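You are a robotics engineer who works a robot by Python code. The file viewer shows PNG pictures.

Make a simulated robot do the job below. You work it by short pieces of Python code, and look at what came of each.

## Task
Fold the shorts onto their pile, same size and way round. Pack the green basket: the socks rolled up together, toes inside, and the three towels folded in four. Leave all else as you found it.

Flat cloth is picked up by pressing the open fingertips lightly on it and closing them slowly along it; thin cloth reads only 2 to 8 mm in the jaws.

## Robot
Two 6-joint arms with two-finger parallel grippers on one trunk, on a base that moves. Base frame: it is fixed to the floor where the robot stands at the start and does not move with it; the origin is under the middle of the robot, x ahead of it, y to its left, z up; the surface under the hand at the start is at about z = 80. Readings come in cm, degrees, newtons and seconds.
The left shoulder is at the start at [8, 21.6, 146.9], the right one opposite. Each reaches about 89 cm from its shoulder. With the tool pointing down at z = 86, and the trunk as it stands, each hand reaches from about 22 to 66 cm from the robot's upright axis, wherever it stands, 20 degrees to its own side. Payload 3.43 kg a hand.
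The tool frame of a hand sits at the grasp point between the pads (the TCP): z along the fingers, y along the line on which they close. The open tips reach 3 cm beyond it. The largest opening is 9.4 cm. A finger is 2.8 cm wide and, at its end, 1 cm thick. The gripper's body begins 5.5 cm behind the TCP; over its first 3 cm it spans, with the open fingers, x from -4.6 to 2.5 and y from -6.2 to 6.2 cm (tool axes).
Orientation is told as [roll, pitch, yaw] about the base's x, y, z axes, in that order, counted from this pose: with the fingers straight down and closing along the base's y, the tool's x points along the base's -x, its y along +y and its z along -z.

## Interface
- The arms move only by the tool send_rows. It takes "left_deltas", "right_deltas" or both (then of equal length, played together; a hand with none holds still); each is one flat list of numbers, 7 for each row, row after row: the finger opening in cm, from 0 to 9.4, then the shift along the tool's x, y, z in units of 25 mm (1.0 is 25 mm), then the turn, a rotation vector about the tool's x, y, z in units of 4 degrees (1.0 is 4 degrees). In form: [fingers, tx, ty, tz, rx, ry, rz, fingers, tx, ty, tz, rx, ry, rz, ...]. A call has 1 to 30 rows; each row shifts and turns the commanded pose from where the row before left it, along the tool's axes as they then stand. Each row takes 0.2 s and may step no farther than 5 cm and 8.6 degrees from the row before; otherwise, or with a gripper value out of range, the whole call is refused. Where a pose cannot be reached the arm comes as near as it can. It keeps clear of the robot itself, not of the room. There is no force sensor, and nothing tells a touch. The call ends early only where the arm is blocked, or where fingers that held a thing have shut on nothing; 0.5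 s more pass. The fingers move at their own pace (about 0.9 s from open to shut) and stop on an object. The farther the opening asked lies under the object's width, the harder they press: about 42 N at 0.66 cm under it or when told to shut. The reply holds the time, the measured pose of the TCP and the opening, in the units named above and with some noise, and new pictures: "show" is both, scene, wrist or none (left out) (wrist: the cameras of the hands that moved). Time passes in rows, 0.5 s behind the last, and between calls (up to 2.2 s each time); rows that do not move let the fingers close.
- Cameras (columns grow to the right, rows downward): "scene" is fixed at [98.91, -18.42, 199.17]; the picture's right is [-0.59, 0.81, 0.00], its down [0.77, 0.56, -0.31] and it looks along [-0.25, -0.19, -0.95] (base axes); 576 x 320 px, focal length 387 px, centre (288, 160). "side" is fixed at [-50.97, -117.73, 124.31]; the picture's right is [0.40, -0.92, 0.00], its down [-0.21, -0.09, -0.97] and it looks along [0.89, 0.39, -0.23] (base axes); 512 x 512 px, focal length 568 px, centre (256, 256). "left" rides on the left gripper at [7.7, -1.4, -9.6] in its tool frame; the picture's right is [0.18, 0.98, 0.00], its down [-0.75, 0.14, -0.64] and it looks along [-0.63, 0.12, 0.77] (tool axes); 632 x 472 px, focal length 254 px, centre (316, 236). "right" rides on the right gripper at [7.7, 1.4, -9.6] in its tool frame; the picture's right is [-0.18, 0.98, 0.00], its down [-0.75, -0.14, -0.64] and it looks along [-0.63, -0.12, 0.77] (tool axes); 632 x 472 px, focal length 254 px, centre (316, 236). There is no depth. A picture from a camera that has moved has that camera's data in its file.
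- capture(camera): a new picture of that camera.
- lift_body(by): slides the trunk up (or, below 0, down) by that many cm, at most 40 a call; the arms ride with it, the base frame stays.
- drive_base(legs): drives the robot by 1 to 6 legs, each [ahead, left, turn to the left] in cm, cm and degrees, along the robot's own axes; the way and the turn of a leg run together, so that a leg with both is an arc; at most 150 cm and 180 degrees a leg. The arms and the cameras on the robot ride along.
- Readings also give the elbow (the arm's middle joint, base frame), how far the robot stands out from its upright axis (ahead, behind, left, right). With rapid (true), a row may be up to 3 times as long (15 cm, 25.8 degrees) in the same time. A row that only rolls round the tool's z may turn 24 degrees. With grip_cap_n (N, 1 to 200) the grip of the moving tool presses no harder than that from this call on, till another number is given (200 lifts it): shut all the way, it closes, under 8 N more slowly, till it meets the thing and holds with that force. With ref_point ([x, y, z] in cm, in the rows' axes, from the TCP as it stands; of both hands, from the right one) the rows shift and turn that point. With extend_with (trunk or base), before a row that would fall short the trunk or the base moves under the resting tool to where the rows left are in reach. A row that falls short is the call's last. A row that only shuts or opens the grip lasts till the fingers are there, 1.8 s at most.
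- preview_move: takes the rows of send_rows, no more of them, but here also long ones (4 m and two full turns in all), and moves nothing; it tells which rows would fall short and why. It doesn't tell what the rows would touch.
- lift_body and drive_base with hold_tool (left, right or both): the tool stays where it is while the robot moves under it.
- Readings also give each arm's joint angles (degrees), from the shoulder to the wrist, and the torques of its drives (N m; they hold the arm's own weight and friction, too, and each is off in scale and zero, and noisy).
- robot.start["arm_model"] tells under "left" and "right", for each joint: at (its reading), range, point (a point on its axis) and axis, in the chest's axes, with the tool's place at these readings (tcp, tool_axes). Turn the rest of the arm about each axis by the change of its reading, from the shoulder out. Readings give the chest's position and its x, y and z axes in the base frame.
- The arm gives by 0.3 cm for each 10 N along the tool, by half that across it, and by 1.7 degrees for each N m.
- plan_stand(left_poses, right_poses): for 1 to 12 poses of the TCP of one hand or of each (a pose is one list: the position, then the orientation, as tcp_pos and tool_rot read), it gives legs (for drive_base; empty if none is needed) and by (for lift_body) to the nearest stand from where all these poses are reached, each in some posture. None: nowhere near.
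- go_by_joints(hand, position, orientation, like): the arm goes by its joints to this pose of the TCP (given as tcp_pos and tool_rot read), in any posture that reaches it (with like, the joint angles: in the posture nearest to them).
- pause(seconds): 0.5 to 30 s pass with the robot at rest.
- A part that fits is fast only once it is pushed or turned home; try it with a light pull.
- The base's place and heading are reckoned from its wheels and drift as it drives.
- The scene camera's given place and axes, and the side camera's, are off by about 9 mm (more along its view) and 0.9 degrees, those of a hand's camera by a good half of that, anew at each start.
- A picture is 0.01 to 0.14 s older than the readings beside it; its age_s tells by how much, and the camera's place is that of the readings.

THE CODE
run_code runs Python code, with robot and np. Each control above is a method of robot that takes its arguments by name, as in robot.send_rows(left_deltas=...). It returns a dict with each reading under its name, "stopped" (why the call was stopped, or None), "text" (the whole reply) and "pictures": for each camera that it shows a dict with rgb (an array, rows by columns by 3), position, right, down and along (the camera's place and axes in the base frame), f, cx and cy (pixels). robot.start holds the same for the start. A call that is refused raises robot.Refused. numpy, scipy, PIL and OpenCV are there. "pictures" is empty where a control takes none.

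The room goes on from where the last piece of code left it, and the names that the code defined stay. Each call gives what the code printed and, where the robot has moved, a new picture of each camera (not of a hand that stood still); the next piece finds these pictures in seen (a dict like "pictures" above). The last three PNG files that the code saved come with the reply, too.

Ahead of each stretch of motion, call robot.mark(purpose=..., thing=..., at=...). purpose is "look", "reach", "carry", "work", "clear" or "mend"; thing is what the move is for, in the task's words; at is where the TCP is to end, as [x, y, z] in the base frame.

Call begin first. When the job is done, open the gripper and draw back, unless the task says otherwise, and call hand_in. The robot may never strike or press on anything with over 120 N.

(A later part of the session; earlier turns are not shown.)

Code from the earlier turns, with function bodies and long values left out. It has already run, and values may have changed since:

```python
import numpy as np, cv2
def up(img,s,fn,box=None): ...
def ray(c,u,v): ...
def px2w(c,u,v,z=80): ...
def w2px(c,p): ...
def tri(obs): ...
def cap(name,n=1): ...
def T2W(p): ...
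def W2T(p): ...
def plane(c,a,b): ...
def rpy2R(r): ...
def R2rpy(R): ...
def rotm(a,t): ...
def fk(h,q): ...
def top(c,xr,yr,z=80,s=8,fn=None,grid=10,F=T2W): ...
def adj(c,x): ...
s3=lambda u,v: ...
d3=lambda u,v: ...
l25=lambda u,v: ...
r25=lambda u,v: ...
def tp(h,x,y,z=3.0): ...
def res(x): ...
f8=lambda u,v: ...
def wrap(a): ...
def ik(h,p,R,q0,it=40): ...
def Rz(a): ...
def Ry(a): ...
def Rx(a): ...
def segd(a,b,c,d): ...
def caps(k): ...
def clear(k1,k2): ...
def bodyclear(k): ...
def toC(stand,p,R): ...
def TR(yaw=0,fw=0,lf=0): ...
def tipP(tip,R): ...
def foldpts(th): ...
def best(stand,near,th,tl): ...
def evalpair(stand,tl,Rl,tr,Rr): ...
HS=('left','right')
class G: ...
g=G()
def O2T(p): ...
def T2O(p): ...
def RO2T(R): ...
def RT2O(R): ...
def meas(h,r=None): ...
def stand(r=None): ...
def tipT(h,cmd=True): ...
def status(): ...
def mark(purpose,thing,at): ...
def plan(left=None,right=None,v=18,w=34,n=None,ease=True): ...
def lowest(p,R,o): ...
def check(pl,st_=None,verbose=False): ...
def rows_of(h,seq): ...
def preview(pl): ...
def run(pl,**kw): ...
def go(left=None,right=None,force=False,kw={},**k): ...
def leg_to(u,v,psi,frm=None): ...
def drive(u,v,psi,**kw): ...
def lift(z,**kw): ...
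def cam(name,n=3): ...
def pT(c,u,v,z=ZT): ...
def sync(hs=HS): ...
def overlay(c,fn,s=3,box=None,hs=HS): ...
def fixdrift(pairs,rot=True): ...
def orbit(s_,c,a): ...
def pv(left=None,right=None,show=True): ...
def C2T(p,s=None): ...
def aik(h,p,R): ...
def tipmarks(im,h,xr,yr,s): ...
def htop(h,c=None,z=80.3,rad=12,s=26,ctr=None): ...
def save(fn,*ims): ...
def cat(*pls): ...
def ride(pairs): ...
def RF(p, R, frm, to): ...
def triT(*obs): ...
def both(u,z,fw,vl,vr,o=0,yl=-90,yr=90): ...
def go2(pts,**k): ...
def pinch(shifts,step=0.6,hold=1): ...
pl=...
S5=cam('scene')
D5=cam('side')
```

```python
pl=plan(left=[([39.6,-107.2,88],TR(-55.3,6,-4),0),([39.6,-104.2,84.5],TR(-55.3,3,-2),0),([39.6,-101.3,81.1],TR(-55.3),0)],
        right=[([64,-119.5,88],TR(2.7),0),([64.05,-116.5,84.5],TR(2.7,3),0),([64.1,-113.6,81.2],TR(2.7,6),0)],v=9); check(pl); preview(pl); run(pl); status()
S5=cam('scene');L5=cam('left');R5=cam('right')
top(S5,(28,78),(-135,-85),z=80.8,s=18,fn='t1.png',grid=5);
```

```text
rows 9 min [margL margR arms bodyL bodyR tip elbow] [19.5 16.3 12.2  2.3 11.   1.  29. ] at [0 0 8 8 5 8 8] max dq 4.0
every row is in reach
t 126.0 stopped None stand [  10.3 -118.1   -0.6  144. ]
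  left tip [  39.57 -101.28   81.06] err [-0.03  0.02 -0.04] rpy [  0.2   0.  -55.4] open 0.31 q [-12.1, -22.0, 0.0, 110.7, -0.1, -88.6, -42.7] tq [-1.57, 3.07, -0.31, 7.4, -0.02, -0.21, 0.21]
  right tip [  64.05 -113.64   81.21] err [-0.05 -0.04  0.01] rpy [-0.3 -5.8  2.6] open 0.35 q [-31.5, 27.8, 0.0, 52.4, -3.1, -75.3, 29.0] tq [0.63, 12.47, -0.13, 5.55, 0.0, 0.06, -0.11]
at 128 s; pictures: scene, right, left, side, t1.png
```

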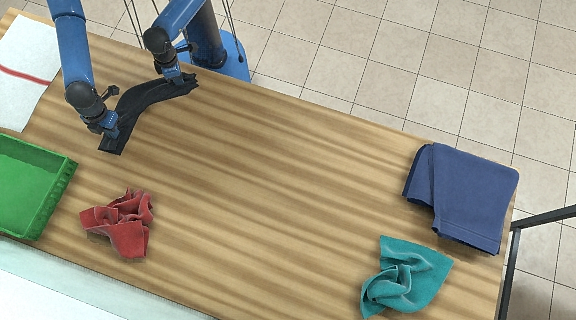

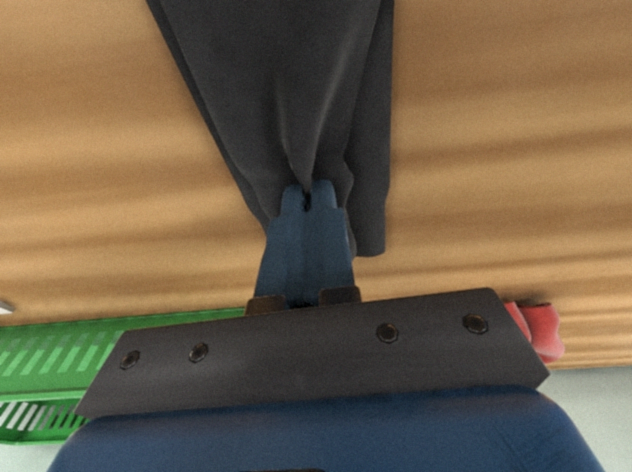

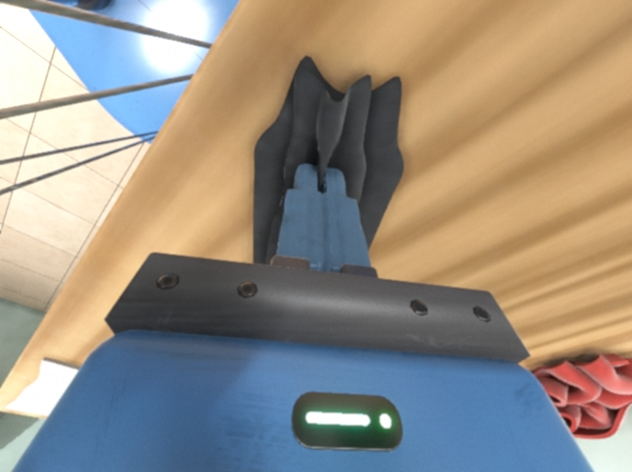

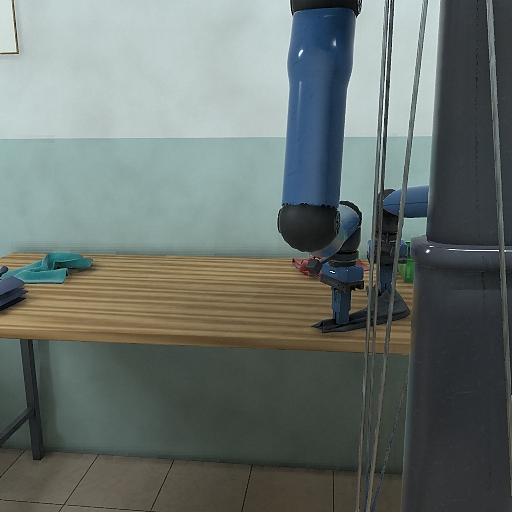

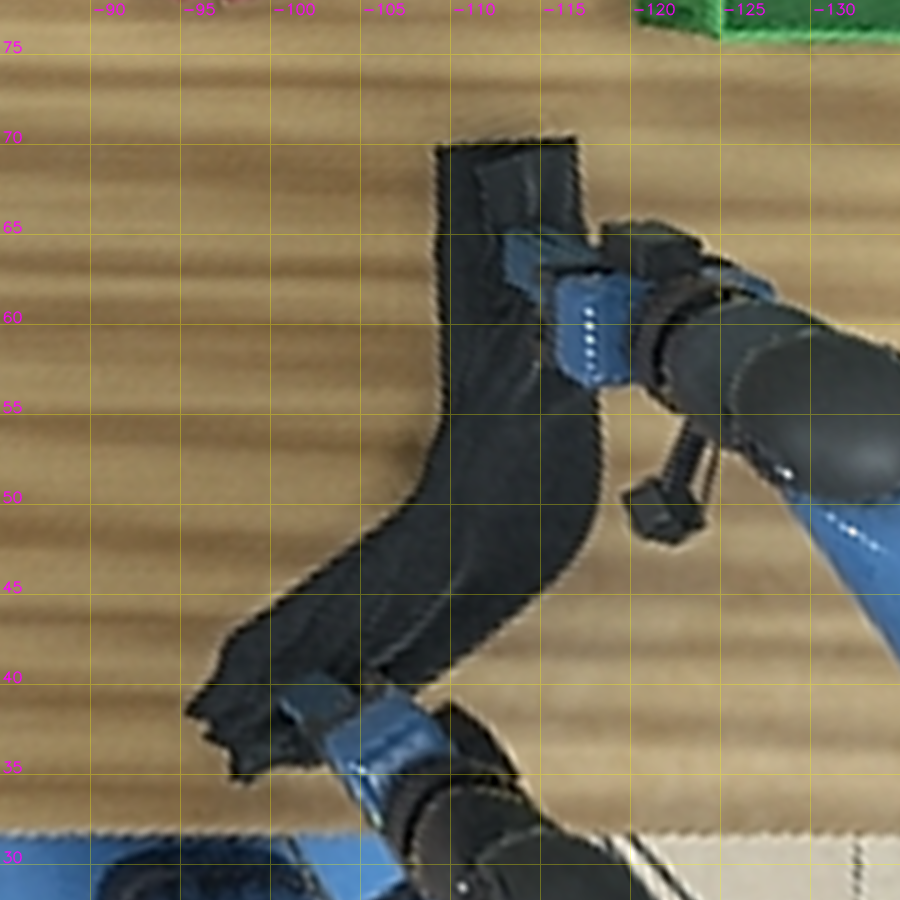

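```python
mark('clear','socks',[60,-122,92])
pl=plan(left=[([39.6,-101.3,80.6],None,0.3),([39.6,-101.3,80.55],None,2.2),([39.6,-101.3,80.65],None,4.3),([39.6,-101.0,85],None,4.5),([38,-96,89],TR(-55,4,-6),4.5)],
        right=[([64.1,-113.6,80.75],None,0.3),([64.1,-113.6,80.7],None,2.2),([64.1,-113.6,80.8],None,4.3),([64,-114,85],None,4.5),([60,-120,90],TR(0,0),4.5)],v=12); check(pl); run(pl); status()
S5=cam('scene');L5=cam('left');R5=cam('right')
def bright(im,gm=0.55): return (255*(im/255.)**gm).astype(np.uint8)
save('a.png',bright(top(S5,(28,78),(-135,-85),z=80.8,s=15,grid=5)),bright(top(L5,(28,78),(-135,-85),z=80.8,s=15,grid=5)))
save('b.png',bright(cv2.resize(cam('side')['rgb'][270:350,300:420],None,fx=9,fy=9,interpolation=cv2.INTER_CUBIC)))
```

```text
rows 10 min [margL margR arms bodyL bodyR tip elbow] [16.8 13.2 12.2 -2.1  9.1  0.5 29. ] at [6 9 3 9 9 1 1] max dq 7.0
t 135.4 stopped None stand [  10.3 -118.1   -0.6  144. ]
  left tip [ 37.9  -95.98  88.91] err [-0.1   0.02 -0.09] rpy [ -0.3  -7.  -55.1] open 4.52 q [10.2, -28.1, 0.0, 128.3, 6.5, -97.5, -63.7] tq [-0.8, 0.65, -0.92, 7.58, 0.14, 0.05, 0.11]
  right tip [  59.94 -120.09   90.03] err [-0.06 -0.09  0.03] rpy [ 0.2  0.2 -0.1] open 4.48 q [-25.6, 17.6, 0.0, 84.5, 0.3, -102.1, 25.1] tq [-0.12, 11.08, -0.15, 5.36, -0.04, -0.1, 0.01]
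at 135 s; pictures: scene, right, left, side, a.png, b.png
```

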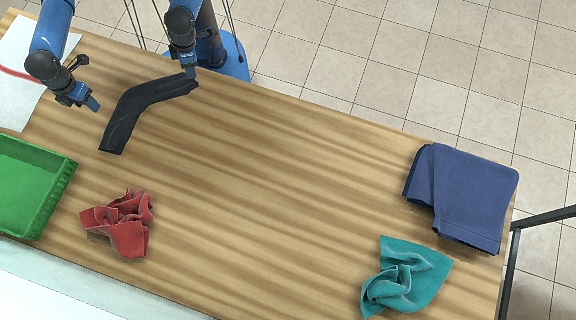

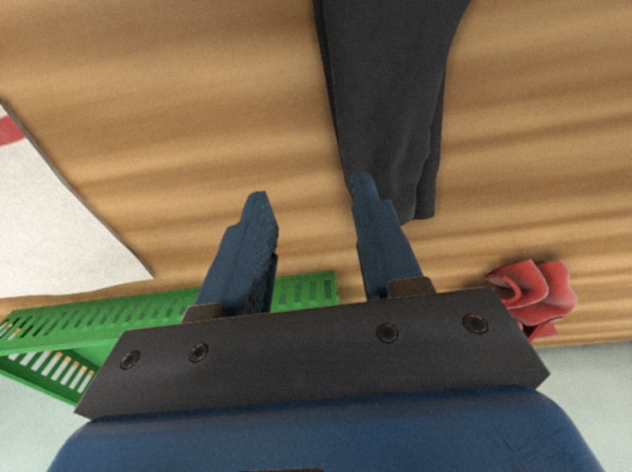

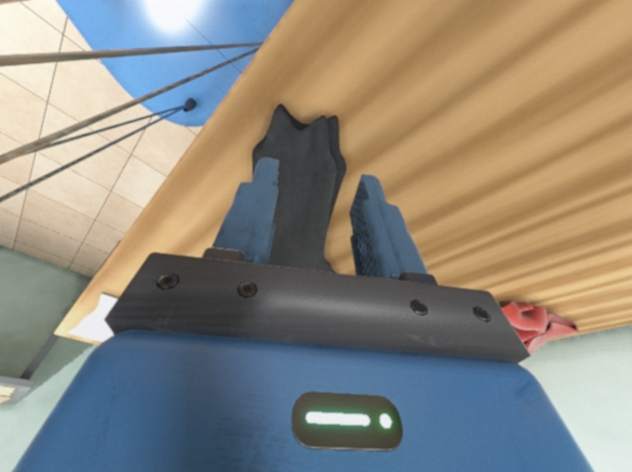

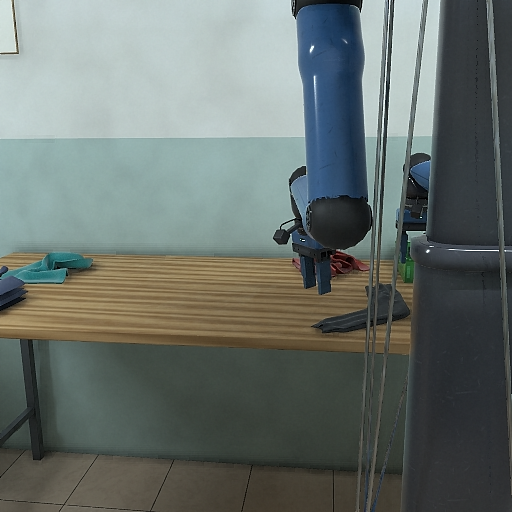

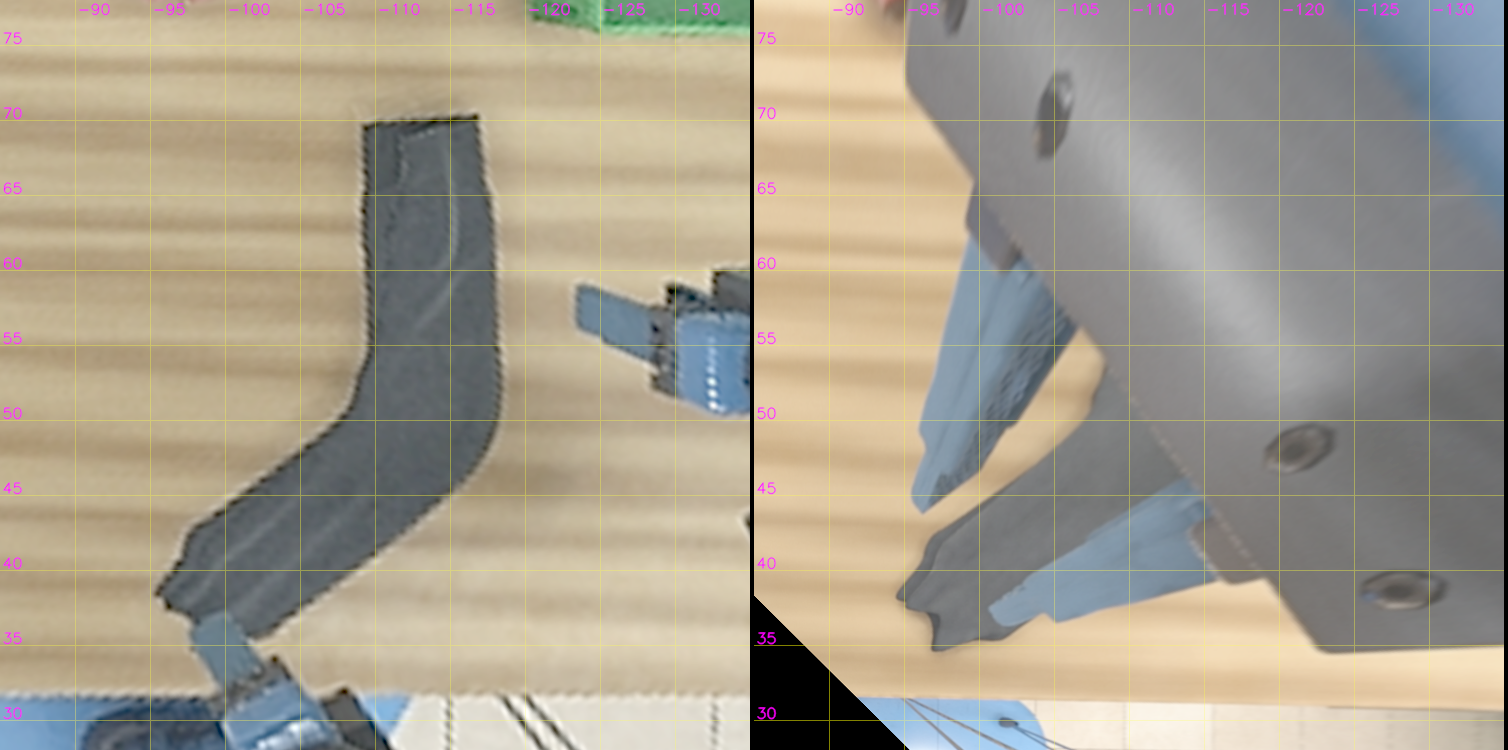

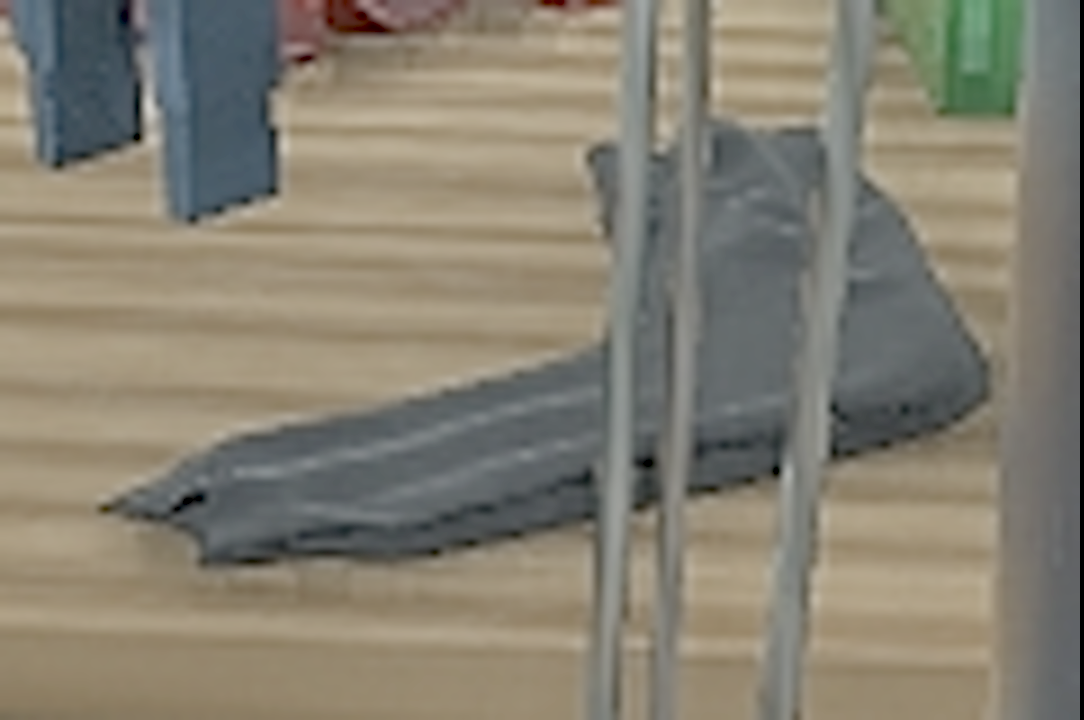

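```python
def rotdrift(th,about,shift=(0,0)):
    M=Rz(th)[:2,:2]; a=np.array(about,float); t=a-M@a+shift
    g.dr=np.r_[M@g.dr[:2]+t,g.dr[2]+th]; print('drift',g.dr.round(2))
rotdrift(0.85,(38,-97),(0.15,-0.6))
def DR(d,t,side=1):
    """closing along direction d (deg); fingers lean by t towards +d; camera on the left (side=1) or right (-1) of d"""
    c,s=np.cos(np.radians(d)),np.sin(np.radians(d)); return TR(d-90*side,t*c,t*s)
path=[([37.5,-98.5],-55),([42,-105],-55),([47,-111.5],-40),([53,-113.8],-10),([60,-114],0),([66,-114],0)]
def rng(h,s_,p,d,side):
    o=[]
    for sgn in (1,-1):
        best_=-5
        for t in range(0,56,5):
            R=DR(d,sgn*t,side); q,m,k=aik(h,*toC(s_,tipP([*p,81.5],R),R))
            if m<2: break
            best_=t
        o.append(best_)
    return o
out=[]
for h in HS:
  for u in (-5,0,5,10):
    for v in range(-140,-69,7):
      for psi in (-45,-30,-15,0,15,30,45):
        for zc in (150,144):
            s_=(u,v,psi,zc); r=[]
            for p,d in path:
                r.append(rng(h,s_,p,d,1 if h=='left' else -1))
                if min(r[-1])<0: break
            else: out.append((min(a+b for a,b in r),sum(a+b for a,b in r),h,s_,r))
out.sort(key=lambda a:(-a[0],-a[1]))
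for o in out[:14]: print(o)
print(stand(),[rng('left',stand(),p,d,1) for p,d in path])
```

```text
drift [-0.34  0.94  1.41]
(85, 615, 'right', (10, -112, 45, 150), [[55, 55], [55, 55], [55, 55], [55, 50], [55, 40], [55, 30]])
(85, 615, 'right', (10, -105, 45, 150), [[55, 55], [55, 55], [55, 55], [55, 50], [55, 40], [55, 30]])
(85, 605, 'right', (10, -126, 45, 144), [[40, 55], [55, 55], [55, 55], [55, 55], [55, 40], [55, 30]])
(85, 590, 'right', (10, -119, 45, 144), [[55, 55], [40, 55], [55, 55], [55, 30], [55, 45], [55, 35]])
(85, 560, 'right', (10, -112, 30, 144), [[30, 55], [45, 55], [55, 55], [55, 30], [55, 40], [55, 30]])
(80, 600, 'right', (5, -119, 45, 144), [[55, 55], [55, 55], [55, 55], [55, 40], [55, 40], [55, 25]])
(80, 595, 'right', (10, -119, 45, 150), [[45, 55], [55, 55], [55, 55], [55, 50], [55, 35], [55, 25]])
(80, 595, 'right', (10, -98, 45, 150), [[55, 55], [55, 55], [55, 55], [45, 50], [50, 40], [50, 30]])
(80, 585, 'right', (10, -98, 30, 150), [[40, 55], [55, 55], [55, 55], [55, 45], [55, 35], [55, 25]])
(80, 580, 'right', (10, -105, 30, 150), [[35, 55], [55, 55], [55, 55], [55, 45], [55, 35], [55, 25]])
(80, 575, 'right', (10, -119, 30, 144), [[25, 55], [50, 55], [55, 55], [55, 50], [55, 40], [55, 25]])
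(80, 565, 'right', (5, -105, 30, 144), [[50, 55], [55, 55], [55, 40], [55, 30], [55, 35], [55, 25]])
(80, 560, 'right', (10, -133, 45, 144), [[25, 55], [40, 55], [55, 55], [55, 50], [55, 35], [55, 25]])
(80, 555, 'right', (5, -112, 45, 144), [[40, 55], [50, 55], [55, 40], [55, 25], [55, 40], [55, 30]])
(np.float64(10.749630561553927), np.float64(-119.06142200564433), np.float64(0.2095084381488407), np.float64(143.97)) [[20, 30], [35, 25], [55, 30], [55, 35], [55, 25], [55, 10]]
at 135 s; pictures: none, as the robot has not moved
```

```python
mark('reach','socks',[38.3,-99.2,86])
lift(150); drive(9,-110,40)
d1=np.array([np.cos(np.radians(-55)),np.sin(np.radians(-55)),0]); T0=np.array([37.2,-97.7,0])
def onfoot(s,z,off=0): return T0+d1*s+[0,0,z]+off*np.array([-d1[1],d1[0],0])
pl=plan(right=[([44,-92,91],TR(45,0,-3),4),(onfoot(1.7,84),DR(-55,7,-1),3.6)],v=16); check(pl); preview(pl); run(pl); status()
R5=cam('right');S5=cam('scene')
save('a.png',bright(htop('right',R5,rad=13,s=26,z=80.6)),bright(top(S5,(25,51),(-112,-86),z=80.6,s=26,grid=2)))
```

```text
t 136.7 stopped None stand [  10.7 -119.1    0.2  150. ]
  left tip [ 38.07 -96.56  94.91] err [0. 0. 0.] rpy [ -0.3  -6.9 -54.2] open 4.52 q [10.2, -28.0, 0.0, 128.3, 6.4, -97.5, -63.6] tq [-0.76, 1.39, -0.47, 8.11, 0.13, -0.09, 0.11]
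  right tip [  60.46 -120.31   96.01] err [0. 0. 0.] rpy [0.2 0.2 0.7] open 4.48 q [-25.7, 17.7, 0.0, 84.3, 0.2, -102.0, 25.2] tq [0.33, 11.19, -0.08, 5.82, 0.0, -0.16, -0.01]
t 139.1 stopped None stand [   9.1 -110.3   40.8  150. ]
  left tip [ 15.15 -75.35  94.98] err [0. 0. 0.] rpy [ -0.3  -7.1 -13.6] open 4.52 q [10.6, -28.1, 0.0, 128.4, 6.7, -97.4, -63.9] tq [-1.18, 1.55, -0.19, 7.54, 0.06, 0.07, 0.13]
  right tip [ 47.61 -78.81  96.05] err [0. 0. 0.] rpy [ 0.2  0.2 41.3] open 4.48 q [-25.7, 17.7, 0.0, 84.3, 0.2, -102.1, 25.2] tq [0.42, 10.51, -0.19, 5.77, 0.08, 0.05, -0.03]
rows 11 min [margL margR arms bodyL bodyR tip elbow] [17.5 11.4 20.5 -2.1  4.   3.7 33.6] at [ 0  2 10  0  7 10  6] max dq 6.0
every row is in reach
t 142.0 stopped None stand [   9.  -110.1   40.8  150. ]
  left tip [ 15.06 -75.24  94.96] err [-0.09  0.11 -0.02] rpy [ -0.3  -7.2 -13.6] open 4.52 q [10.6, -28.1, 0.0, 128.4, 6.7, -97.4, -63.9] tq [-1.15, 1.24, -0.89, 7.68, 0.18, 0.01, 0.02]
  right tip [ 38.12 -98.99  84.02] err [-0.06  0.1   0.02] rpy [-6.9  0.  35.1] open 3.58 q [-32.4, -14.8, 0.0, 99.5, -5.4, -88.9, 38.4] tq [0.75, 2.79, -0.2, 5.1, -0.04, -0.06, -0.06]
at 142 s; pictures: scene, right, left, side, a.png
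```

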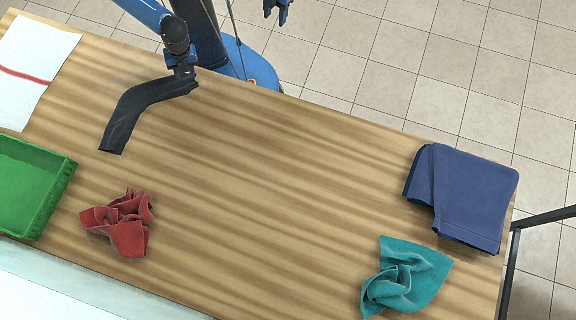

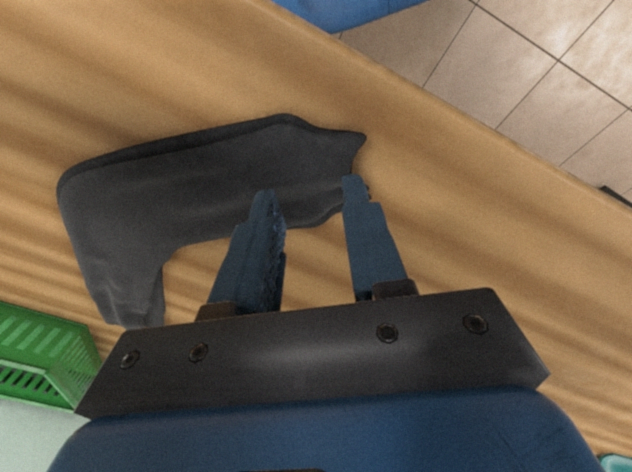

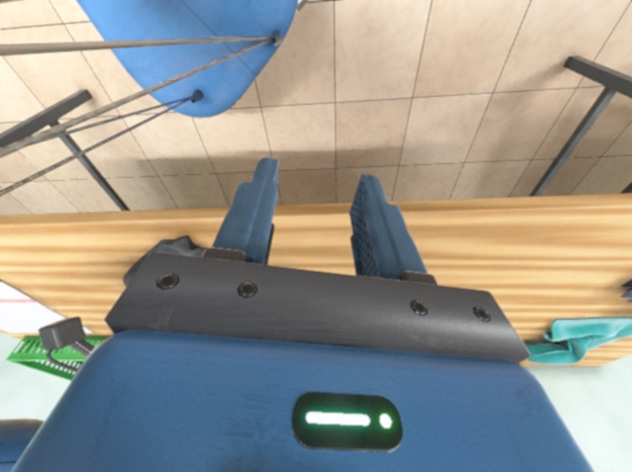

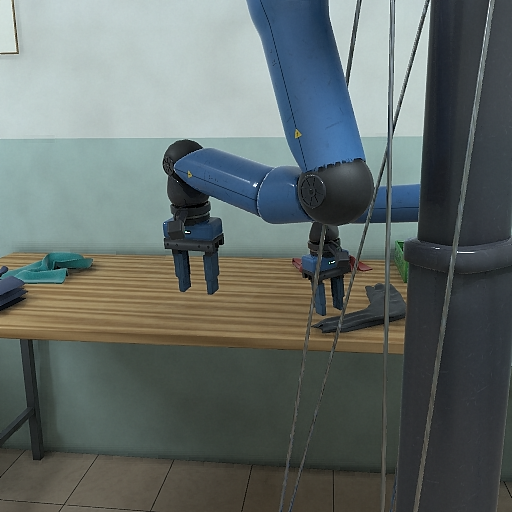

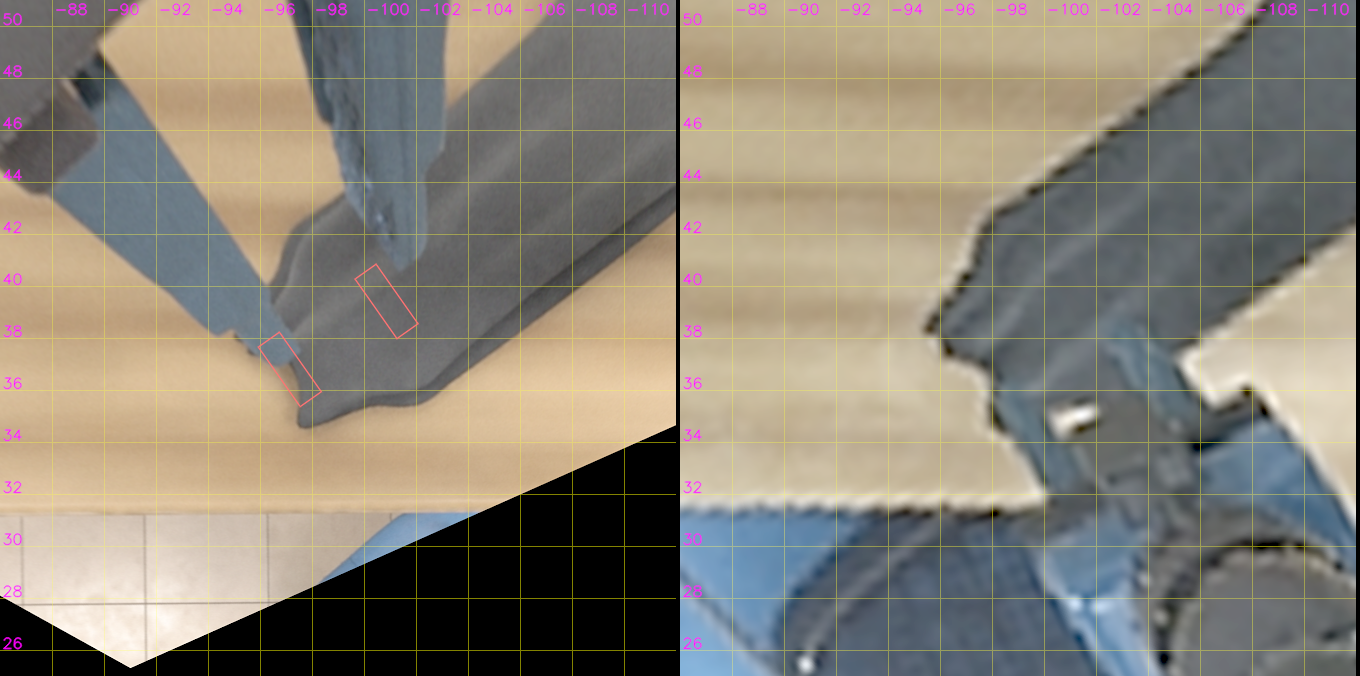

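```python
go(right=[(onfoot(1.9,80.15),DR(-55,3,-1),3.6)],n=5); status()
run(pinch({'right':d1*1.2},step=0.5)); status()
def rv(fn='a.png',box=(150,60,480,330),s=4,h='right'):
    c=cam(h); save(fn,bright(cv2.resize(c['rgb'][box[1]:box[3],box[0]:box[2]],None,fx=s,fy=s,interpolation=cv2.INTER_CUBIC))); return c
def sv(fn='b.png',box=(295,265,415,350),s=9):
    c=cam('side',5); save(fn,bright(cv2.resize(c['rgb'][box[1]:box[3],box[0]:box[2]],None,fx=s,fy=s,interpolation=cv2.INTER_CUBIC))); return c
rv(s=3);sv();
```

```text
rows 5 min [margL margR arms bodyL bodyR tip elbow] [17.6 27.2 20.7 -2.   4.2  0.  34. ] at [0 0 0 0 4 4 0] max dq 3.0
t 143.2 stopped None stand [   8.9 -110.1   40.8  150. ]
  left tip [ 15.05 -75.27  94.98] err [-0.11  0.08  0.  ] rpy [ -0.3  -7.2 -13.6] open 4.52 q [10.6, -28.1, 0.0, 128.3, 6.7, -97.4, -63.9] tq [-0.95, 1.33, -0.65, 7.41, 0.19, 0.16, 0.03]
  right tip [ 38.2  -99.11  80.41] err [-0.09  0.14  0.26] rpy [-3.1 -0.1 35.1] open 3.56 q [-29.3, -14.9, 0.0, 93.0, -2.6, -79.9, 35.5] tq [-0.26, 2.34, -0.13, 3.38, 0.23, 0.48, -0.01]
t 145.5 stopped None stand [   8.9 -110.1   40.8  150. ]
  left tip [ 15.   -75.25  94.95] err [-0.15  0.1  -0.03] rpy [ -0.3  -7.2 -13.6] open 4.52 q [10.6, -28.1, 0.0, 128.3, 6.7, -97.4, -63.9] tq [-1.05, 1.58, -0.79, 7.41, 0.07, -0.03, 0.17]
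  right tip [ 38.87 -99.97  80.41] err [-0.11  0.26  0.27] rpy [-2.7 -0.4 35.1] open 0.4 q [-26.9, -16.0, 0.0, 93.9, -2.5, -79.2, 33.1] tq [1.27, 0.51, -0.19, 3.29, -0.25, -0.16, -0.07]
at 146 s; pictures: scene, right, side, a.png, b.png
```

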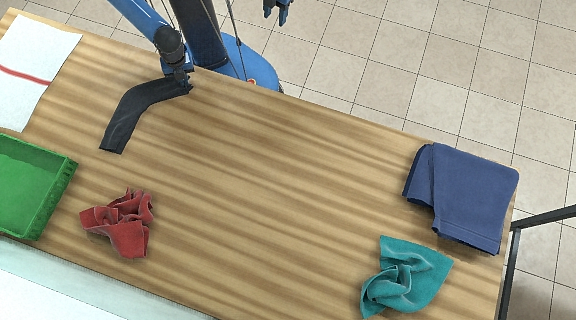

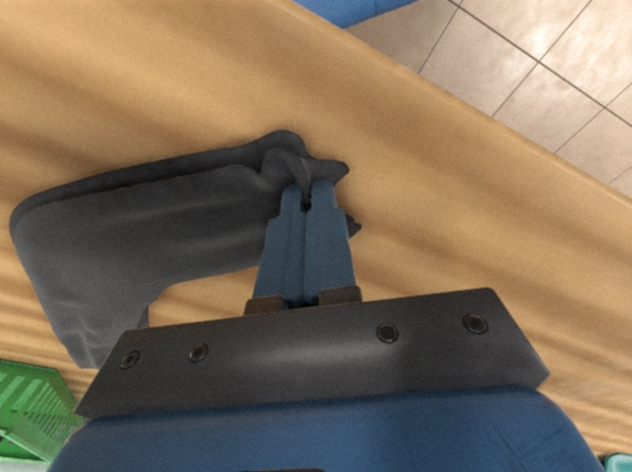

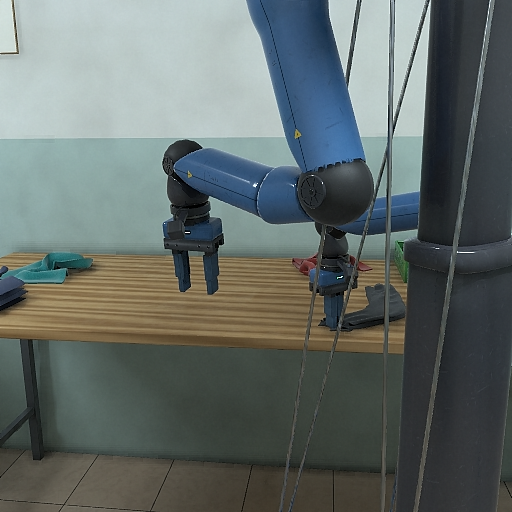

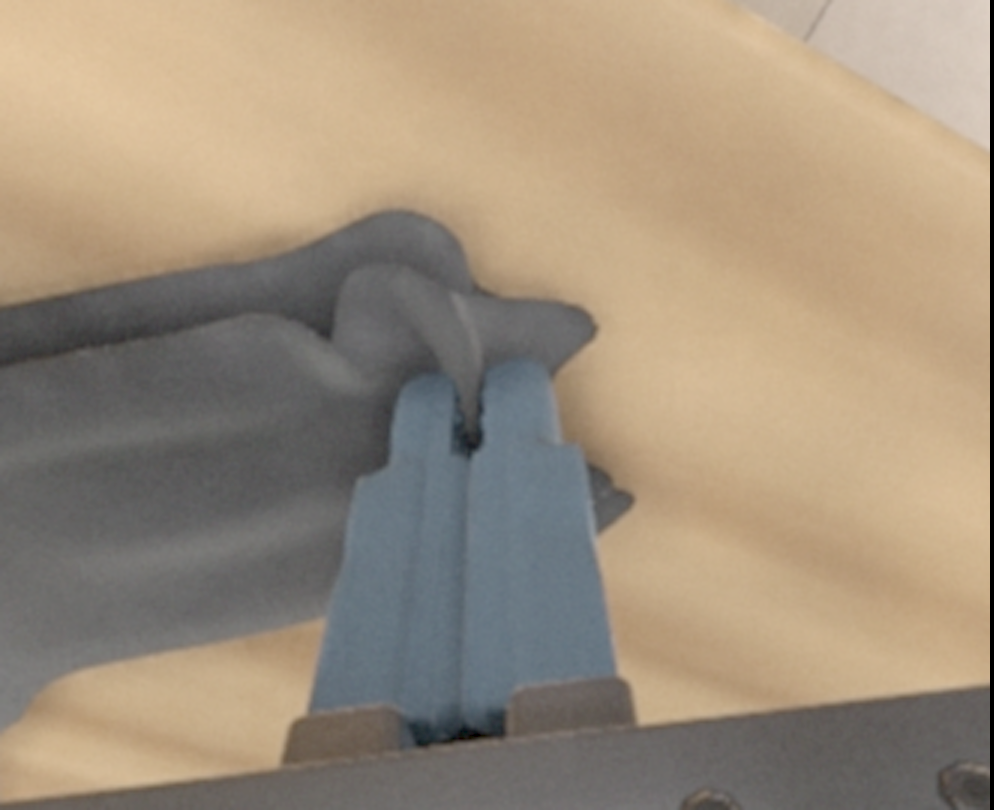

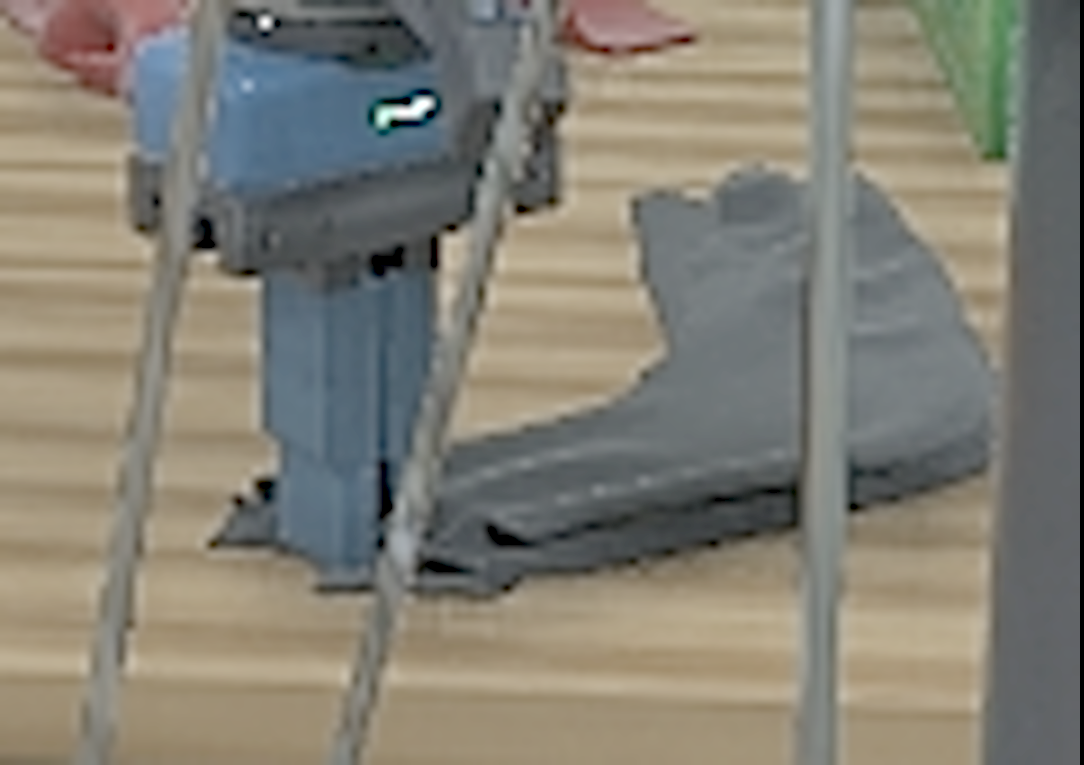

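```python
mark('work','socks',onfoot(9,86))
go(right=[(onfoot(3.6,82),DR(-55,0,-1),0),(onfoot(4.8,83.8),DR(-55,-12,-1),0)],v=7); status()
rv(s=3);sv();
```

```text
rows 6 min [margL margR arms bodyL bodyR tip elbow] [17.6 34.6 23.5 -1.9  1.7  0.5 34.2] at [0 2 0 0 5 0 0] max dq 7.0
t 147.1 stopped None stand [   9.  -110.1   40.8  150. ]
  left tip [ 15.05 -75.24  94.96] err [-0.1   0.11 -0.02] rpy [ -0.3  -7.2 -13.6] open 4.52 q [10.6, -28.1, 0.0, 128.4, 6.7, -97.5, -63.9] tq [-1.15, 1.19, -1.46, 7.15, 0.24, -0.03, 0.14]
  right tip [  39.88 -101.53   83.83] err [-0.08  0.11  0.03] rpy [11.9 -0.3 35.1] open 0.39 q [-8.5, -22.2, 0.0, 104.0, 11.7, -78.8, 12.1] tq [-0.18, 1.12, -0.18, 5.37, 0.16, 0.11, 0.03]
at 148 s; pictures: scene, right, side, a.png, b.png
```

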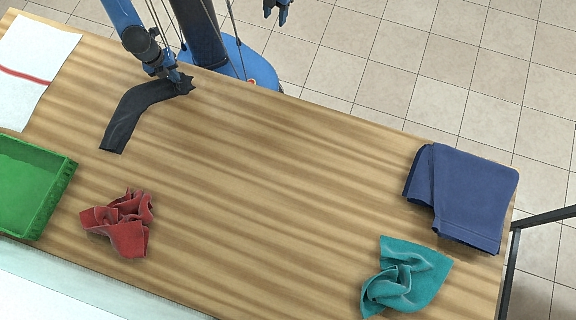

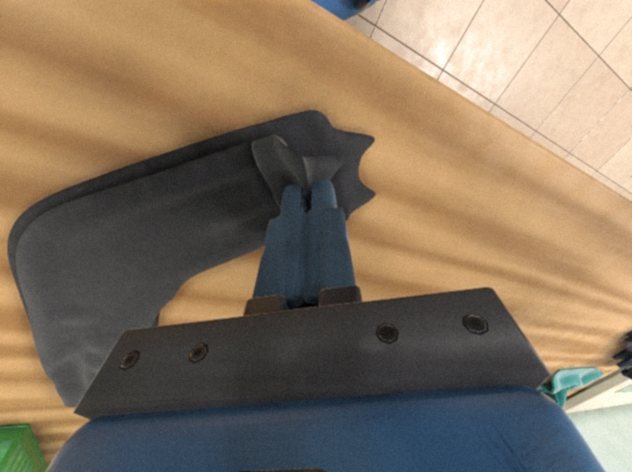

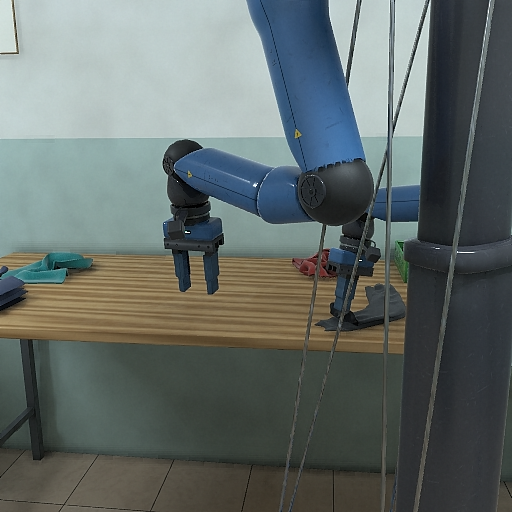

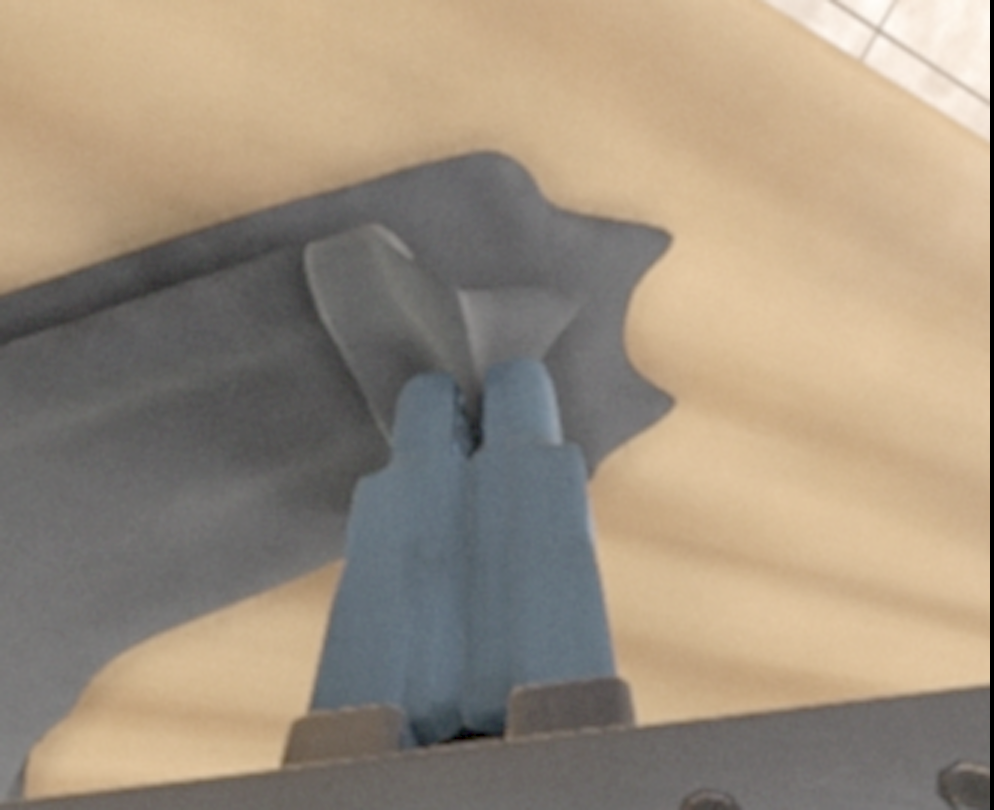

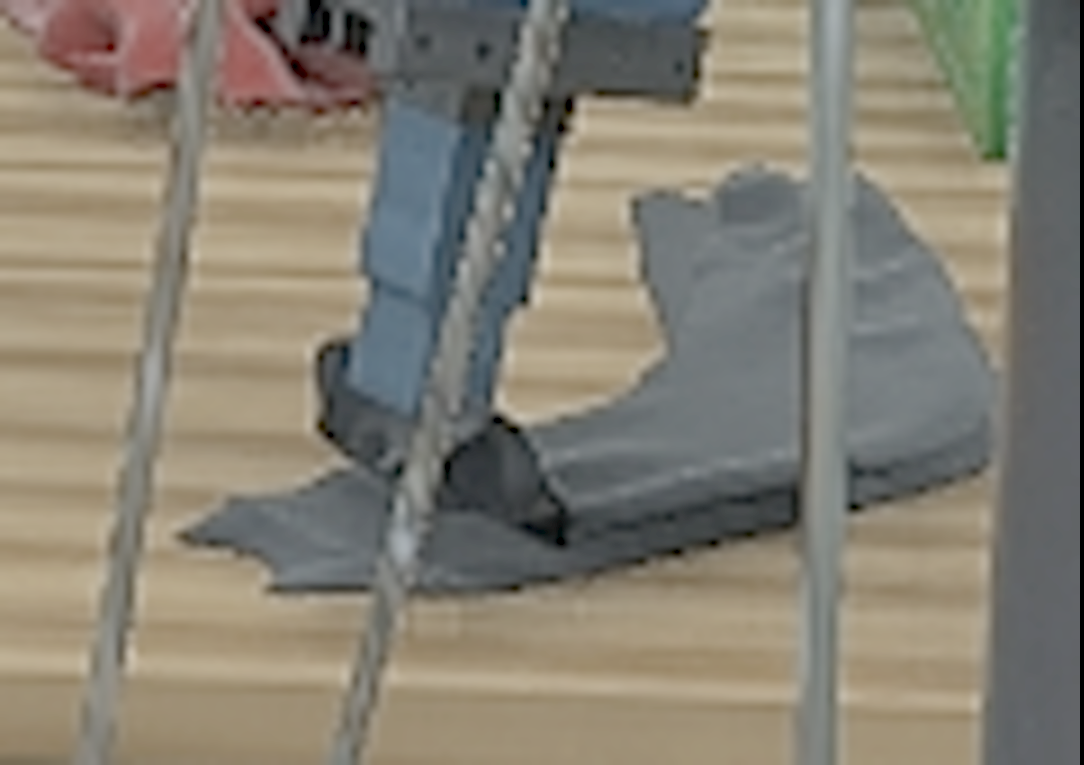

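```python
go(right=[(onfoot(7,84),DR(-55,-30,-1),0),(onfoot(9.4,82.3),DR(-55,-48,-1),0)],v=7); status()
rv(s=3);sv();
```

```text
rows 8 min [margL margR arms bodyL bodyR tip elbow] [17.6 19.6 26.7 -2.  -1.7  1.6 33.8] at [0 7 4 0 3 7 7] max dq 10.0
t 149.9 stopped None stand [   9.  -110.1   40.8  150. ]
  left tip [ 15.08 -75.25  94.96] err [-0.07  0.1  -0.02] rpy [ -0.3  -7.2 -13.6] open 4.52 q [10.6, -28.1, 0.0, 128.4, 6.7, -97.4, -64.0] tq [-0.9, 1.28, -0.9, 7.56, 0.06, -0.03, 0.13]
  right tip [  42.57 -105.34   82.36] err [-0.02  0.06  0.06] rpy [47.9 -0.2 34.9] open 0.37 q [37.0, -12.8, 0.0, 80.0, 39.8, -95.3, -37.7] tq [-0.32, 1.91, -0.17, 4.55, 0.55, -0.77, 0.04]
at 152 s; pictures: scene, right, side, a.png, b.png
```

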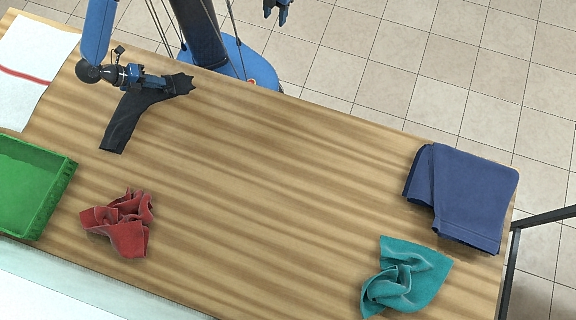

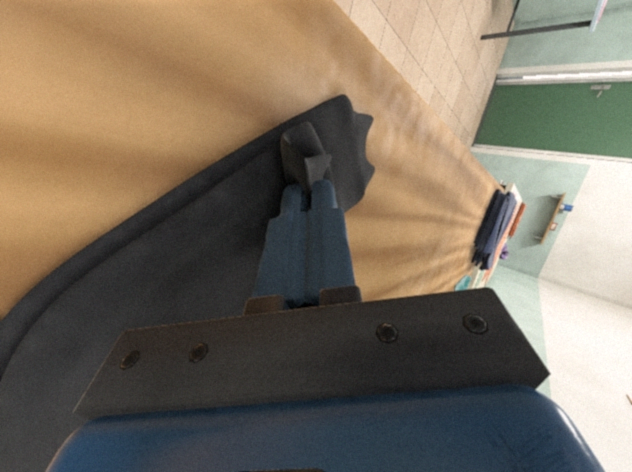

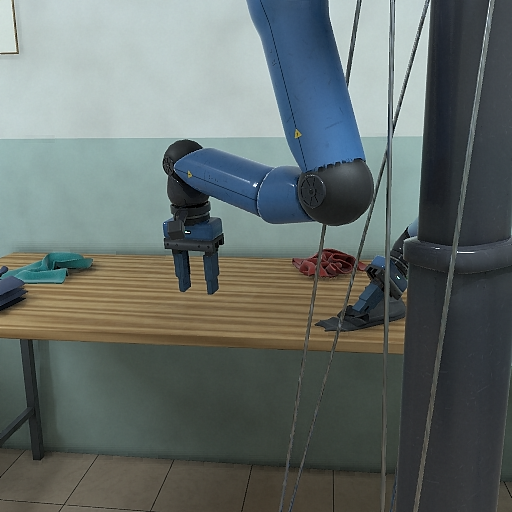

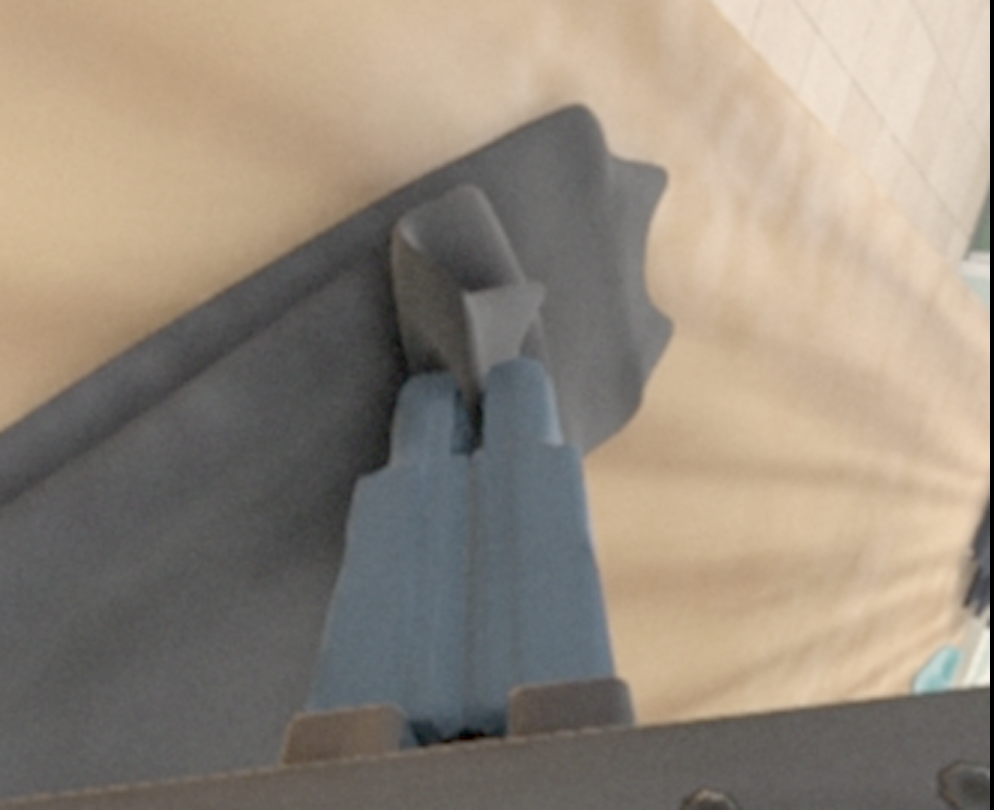

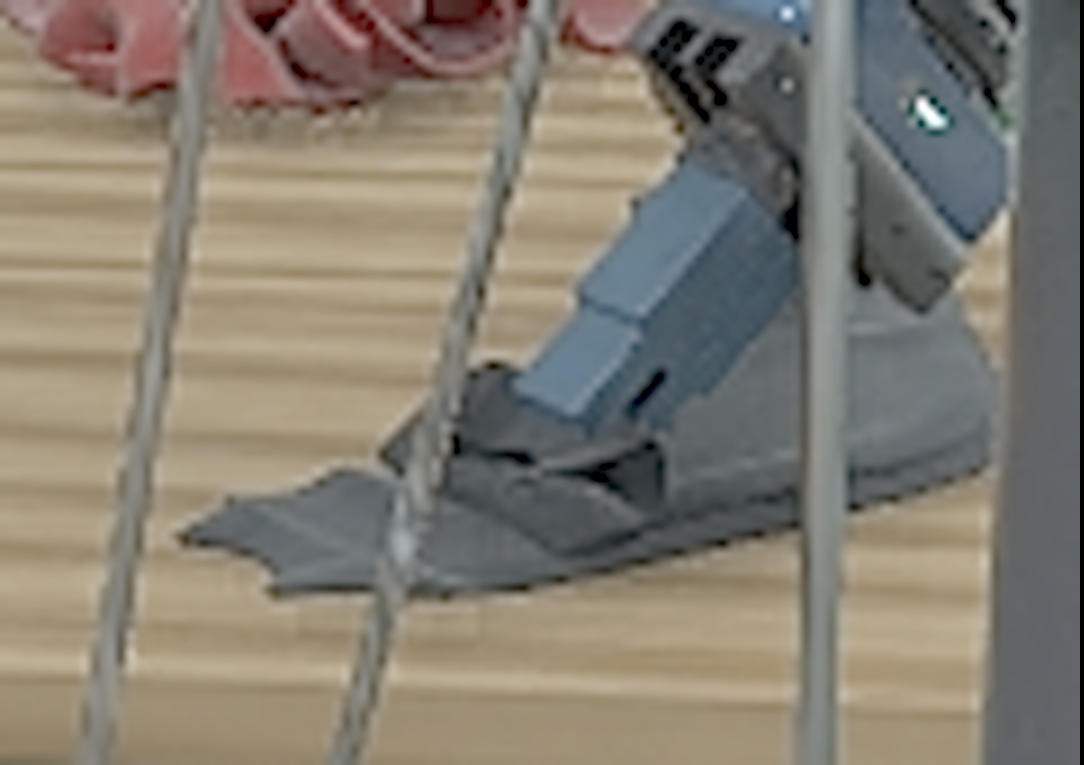

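```python
go(right=[(onfoot(10.6,81.8),DR(-55,-48,-1),0)],n=3)
pl=plan(right=[(onfoot(10.4,82.5),DR(-55,-48,-1),1.8),(onfoot(13,84.5),DR(-55,-45,-1),2),(onfoot(10,88.5),DR(-55,-22,-1),3),(onfoot(2.3,85.5),DR(-55,4,-1),4)],v=10); check(pl); run(pl); status()
R5=rv(s=3);sv(); save('c.png',bright(htop('right',R5,rad=13,s=26,z=80.6)))
```

```text
rows 3 min [margL margR arms bodyL bodyR tip elbow] [17.6 18.9 28.8 -2.   0.9  1.1 33.7] at [0 2 0 0 0 2 2] max dq 1.0
rows 13 min [margL margR arms bodyL bodyR tip elbow] [17.6 13.6 21.4 -2.  -2.8  1.1 33.7] at [ 0  3 12  0  5  0  0] max dq 10.0
t 156.7 stopped None stand [   8.9 -110.1   40.8  150. ]
  left tip [ 15.01 -75.23  94.96] err [-0.14  0.12 -0.02] rpy [ -0.3  -7.2 -13.6] open 4.52 q [10.6, -28.1, 0.0, 128.4, 6.7, -97.4, -63.9] tq [-0.44, 1.06, -0.96, 7.5, 0.18, 0.04, 0.07]
  right tip [  44.45 -108.09   85.38] err [ 5.93 -8.51 -0.12] rpy [42.4  0.1 34.8] open 2.48 q [40.5, -14.5, 0.0, 90.5, 34.4, -101.2, -35.3] tq [0.64, 2.73, -0.15, 4.53, 0.59, -0.67, -0.06]
at 157 s; pictures: scene, right, side, a.png, b.png, c.png
```

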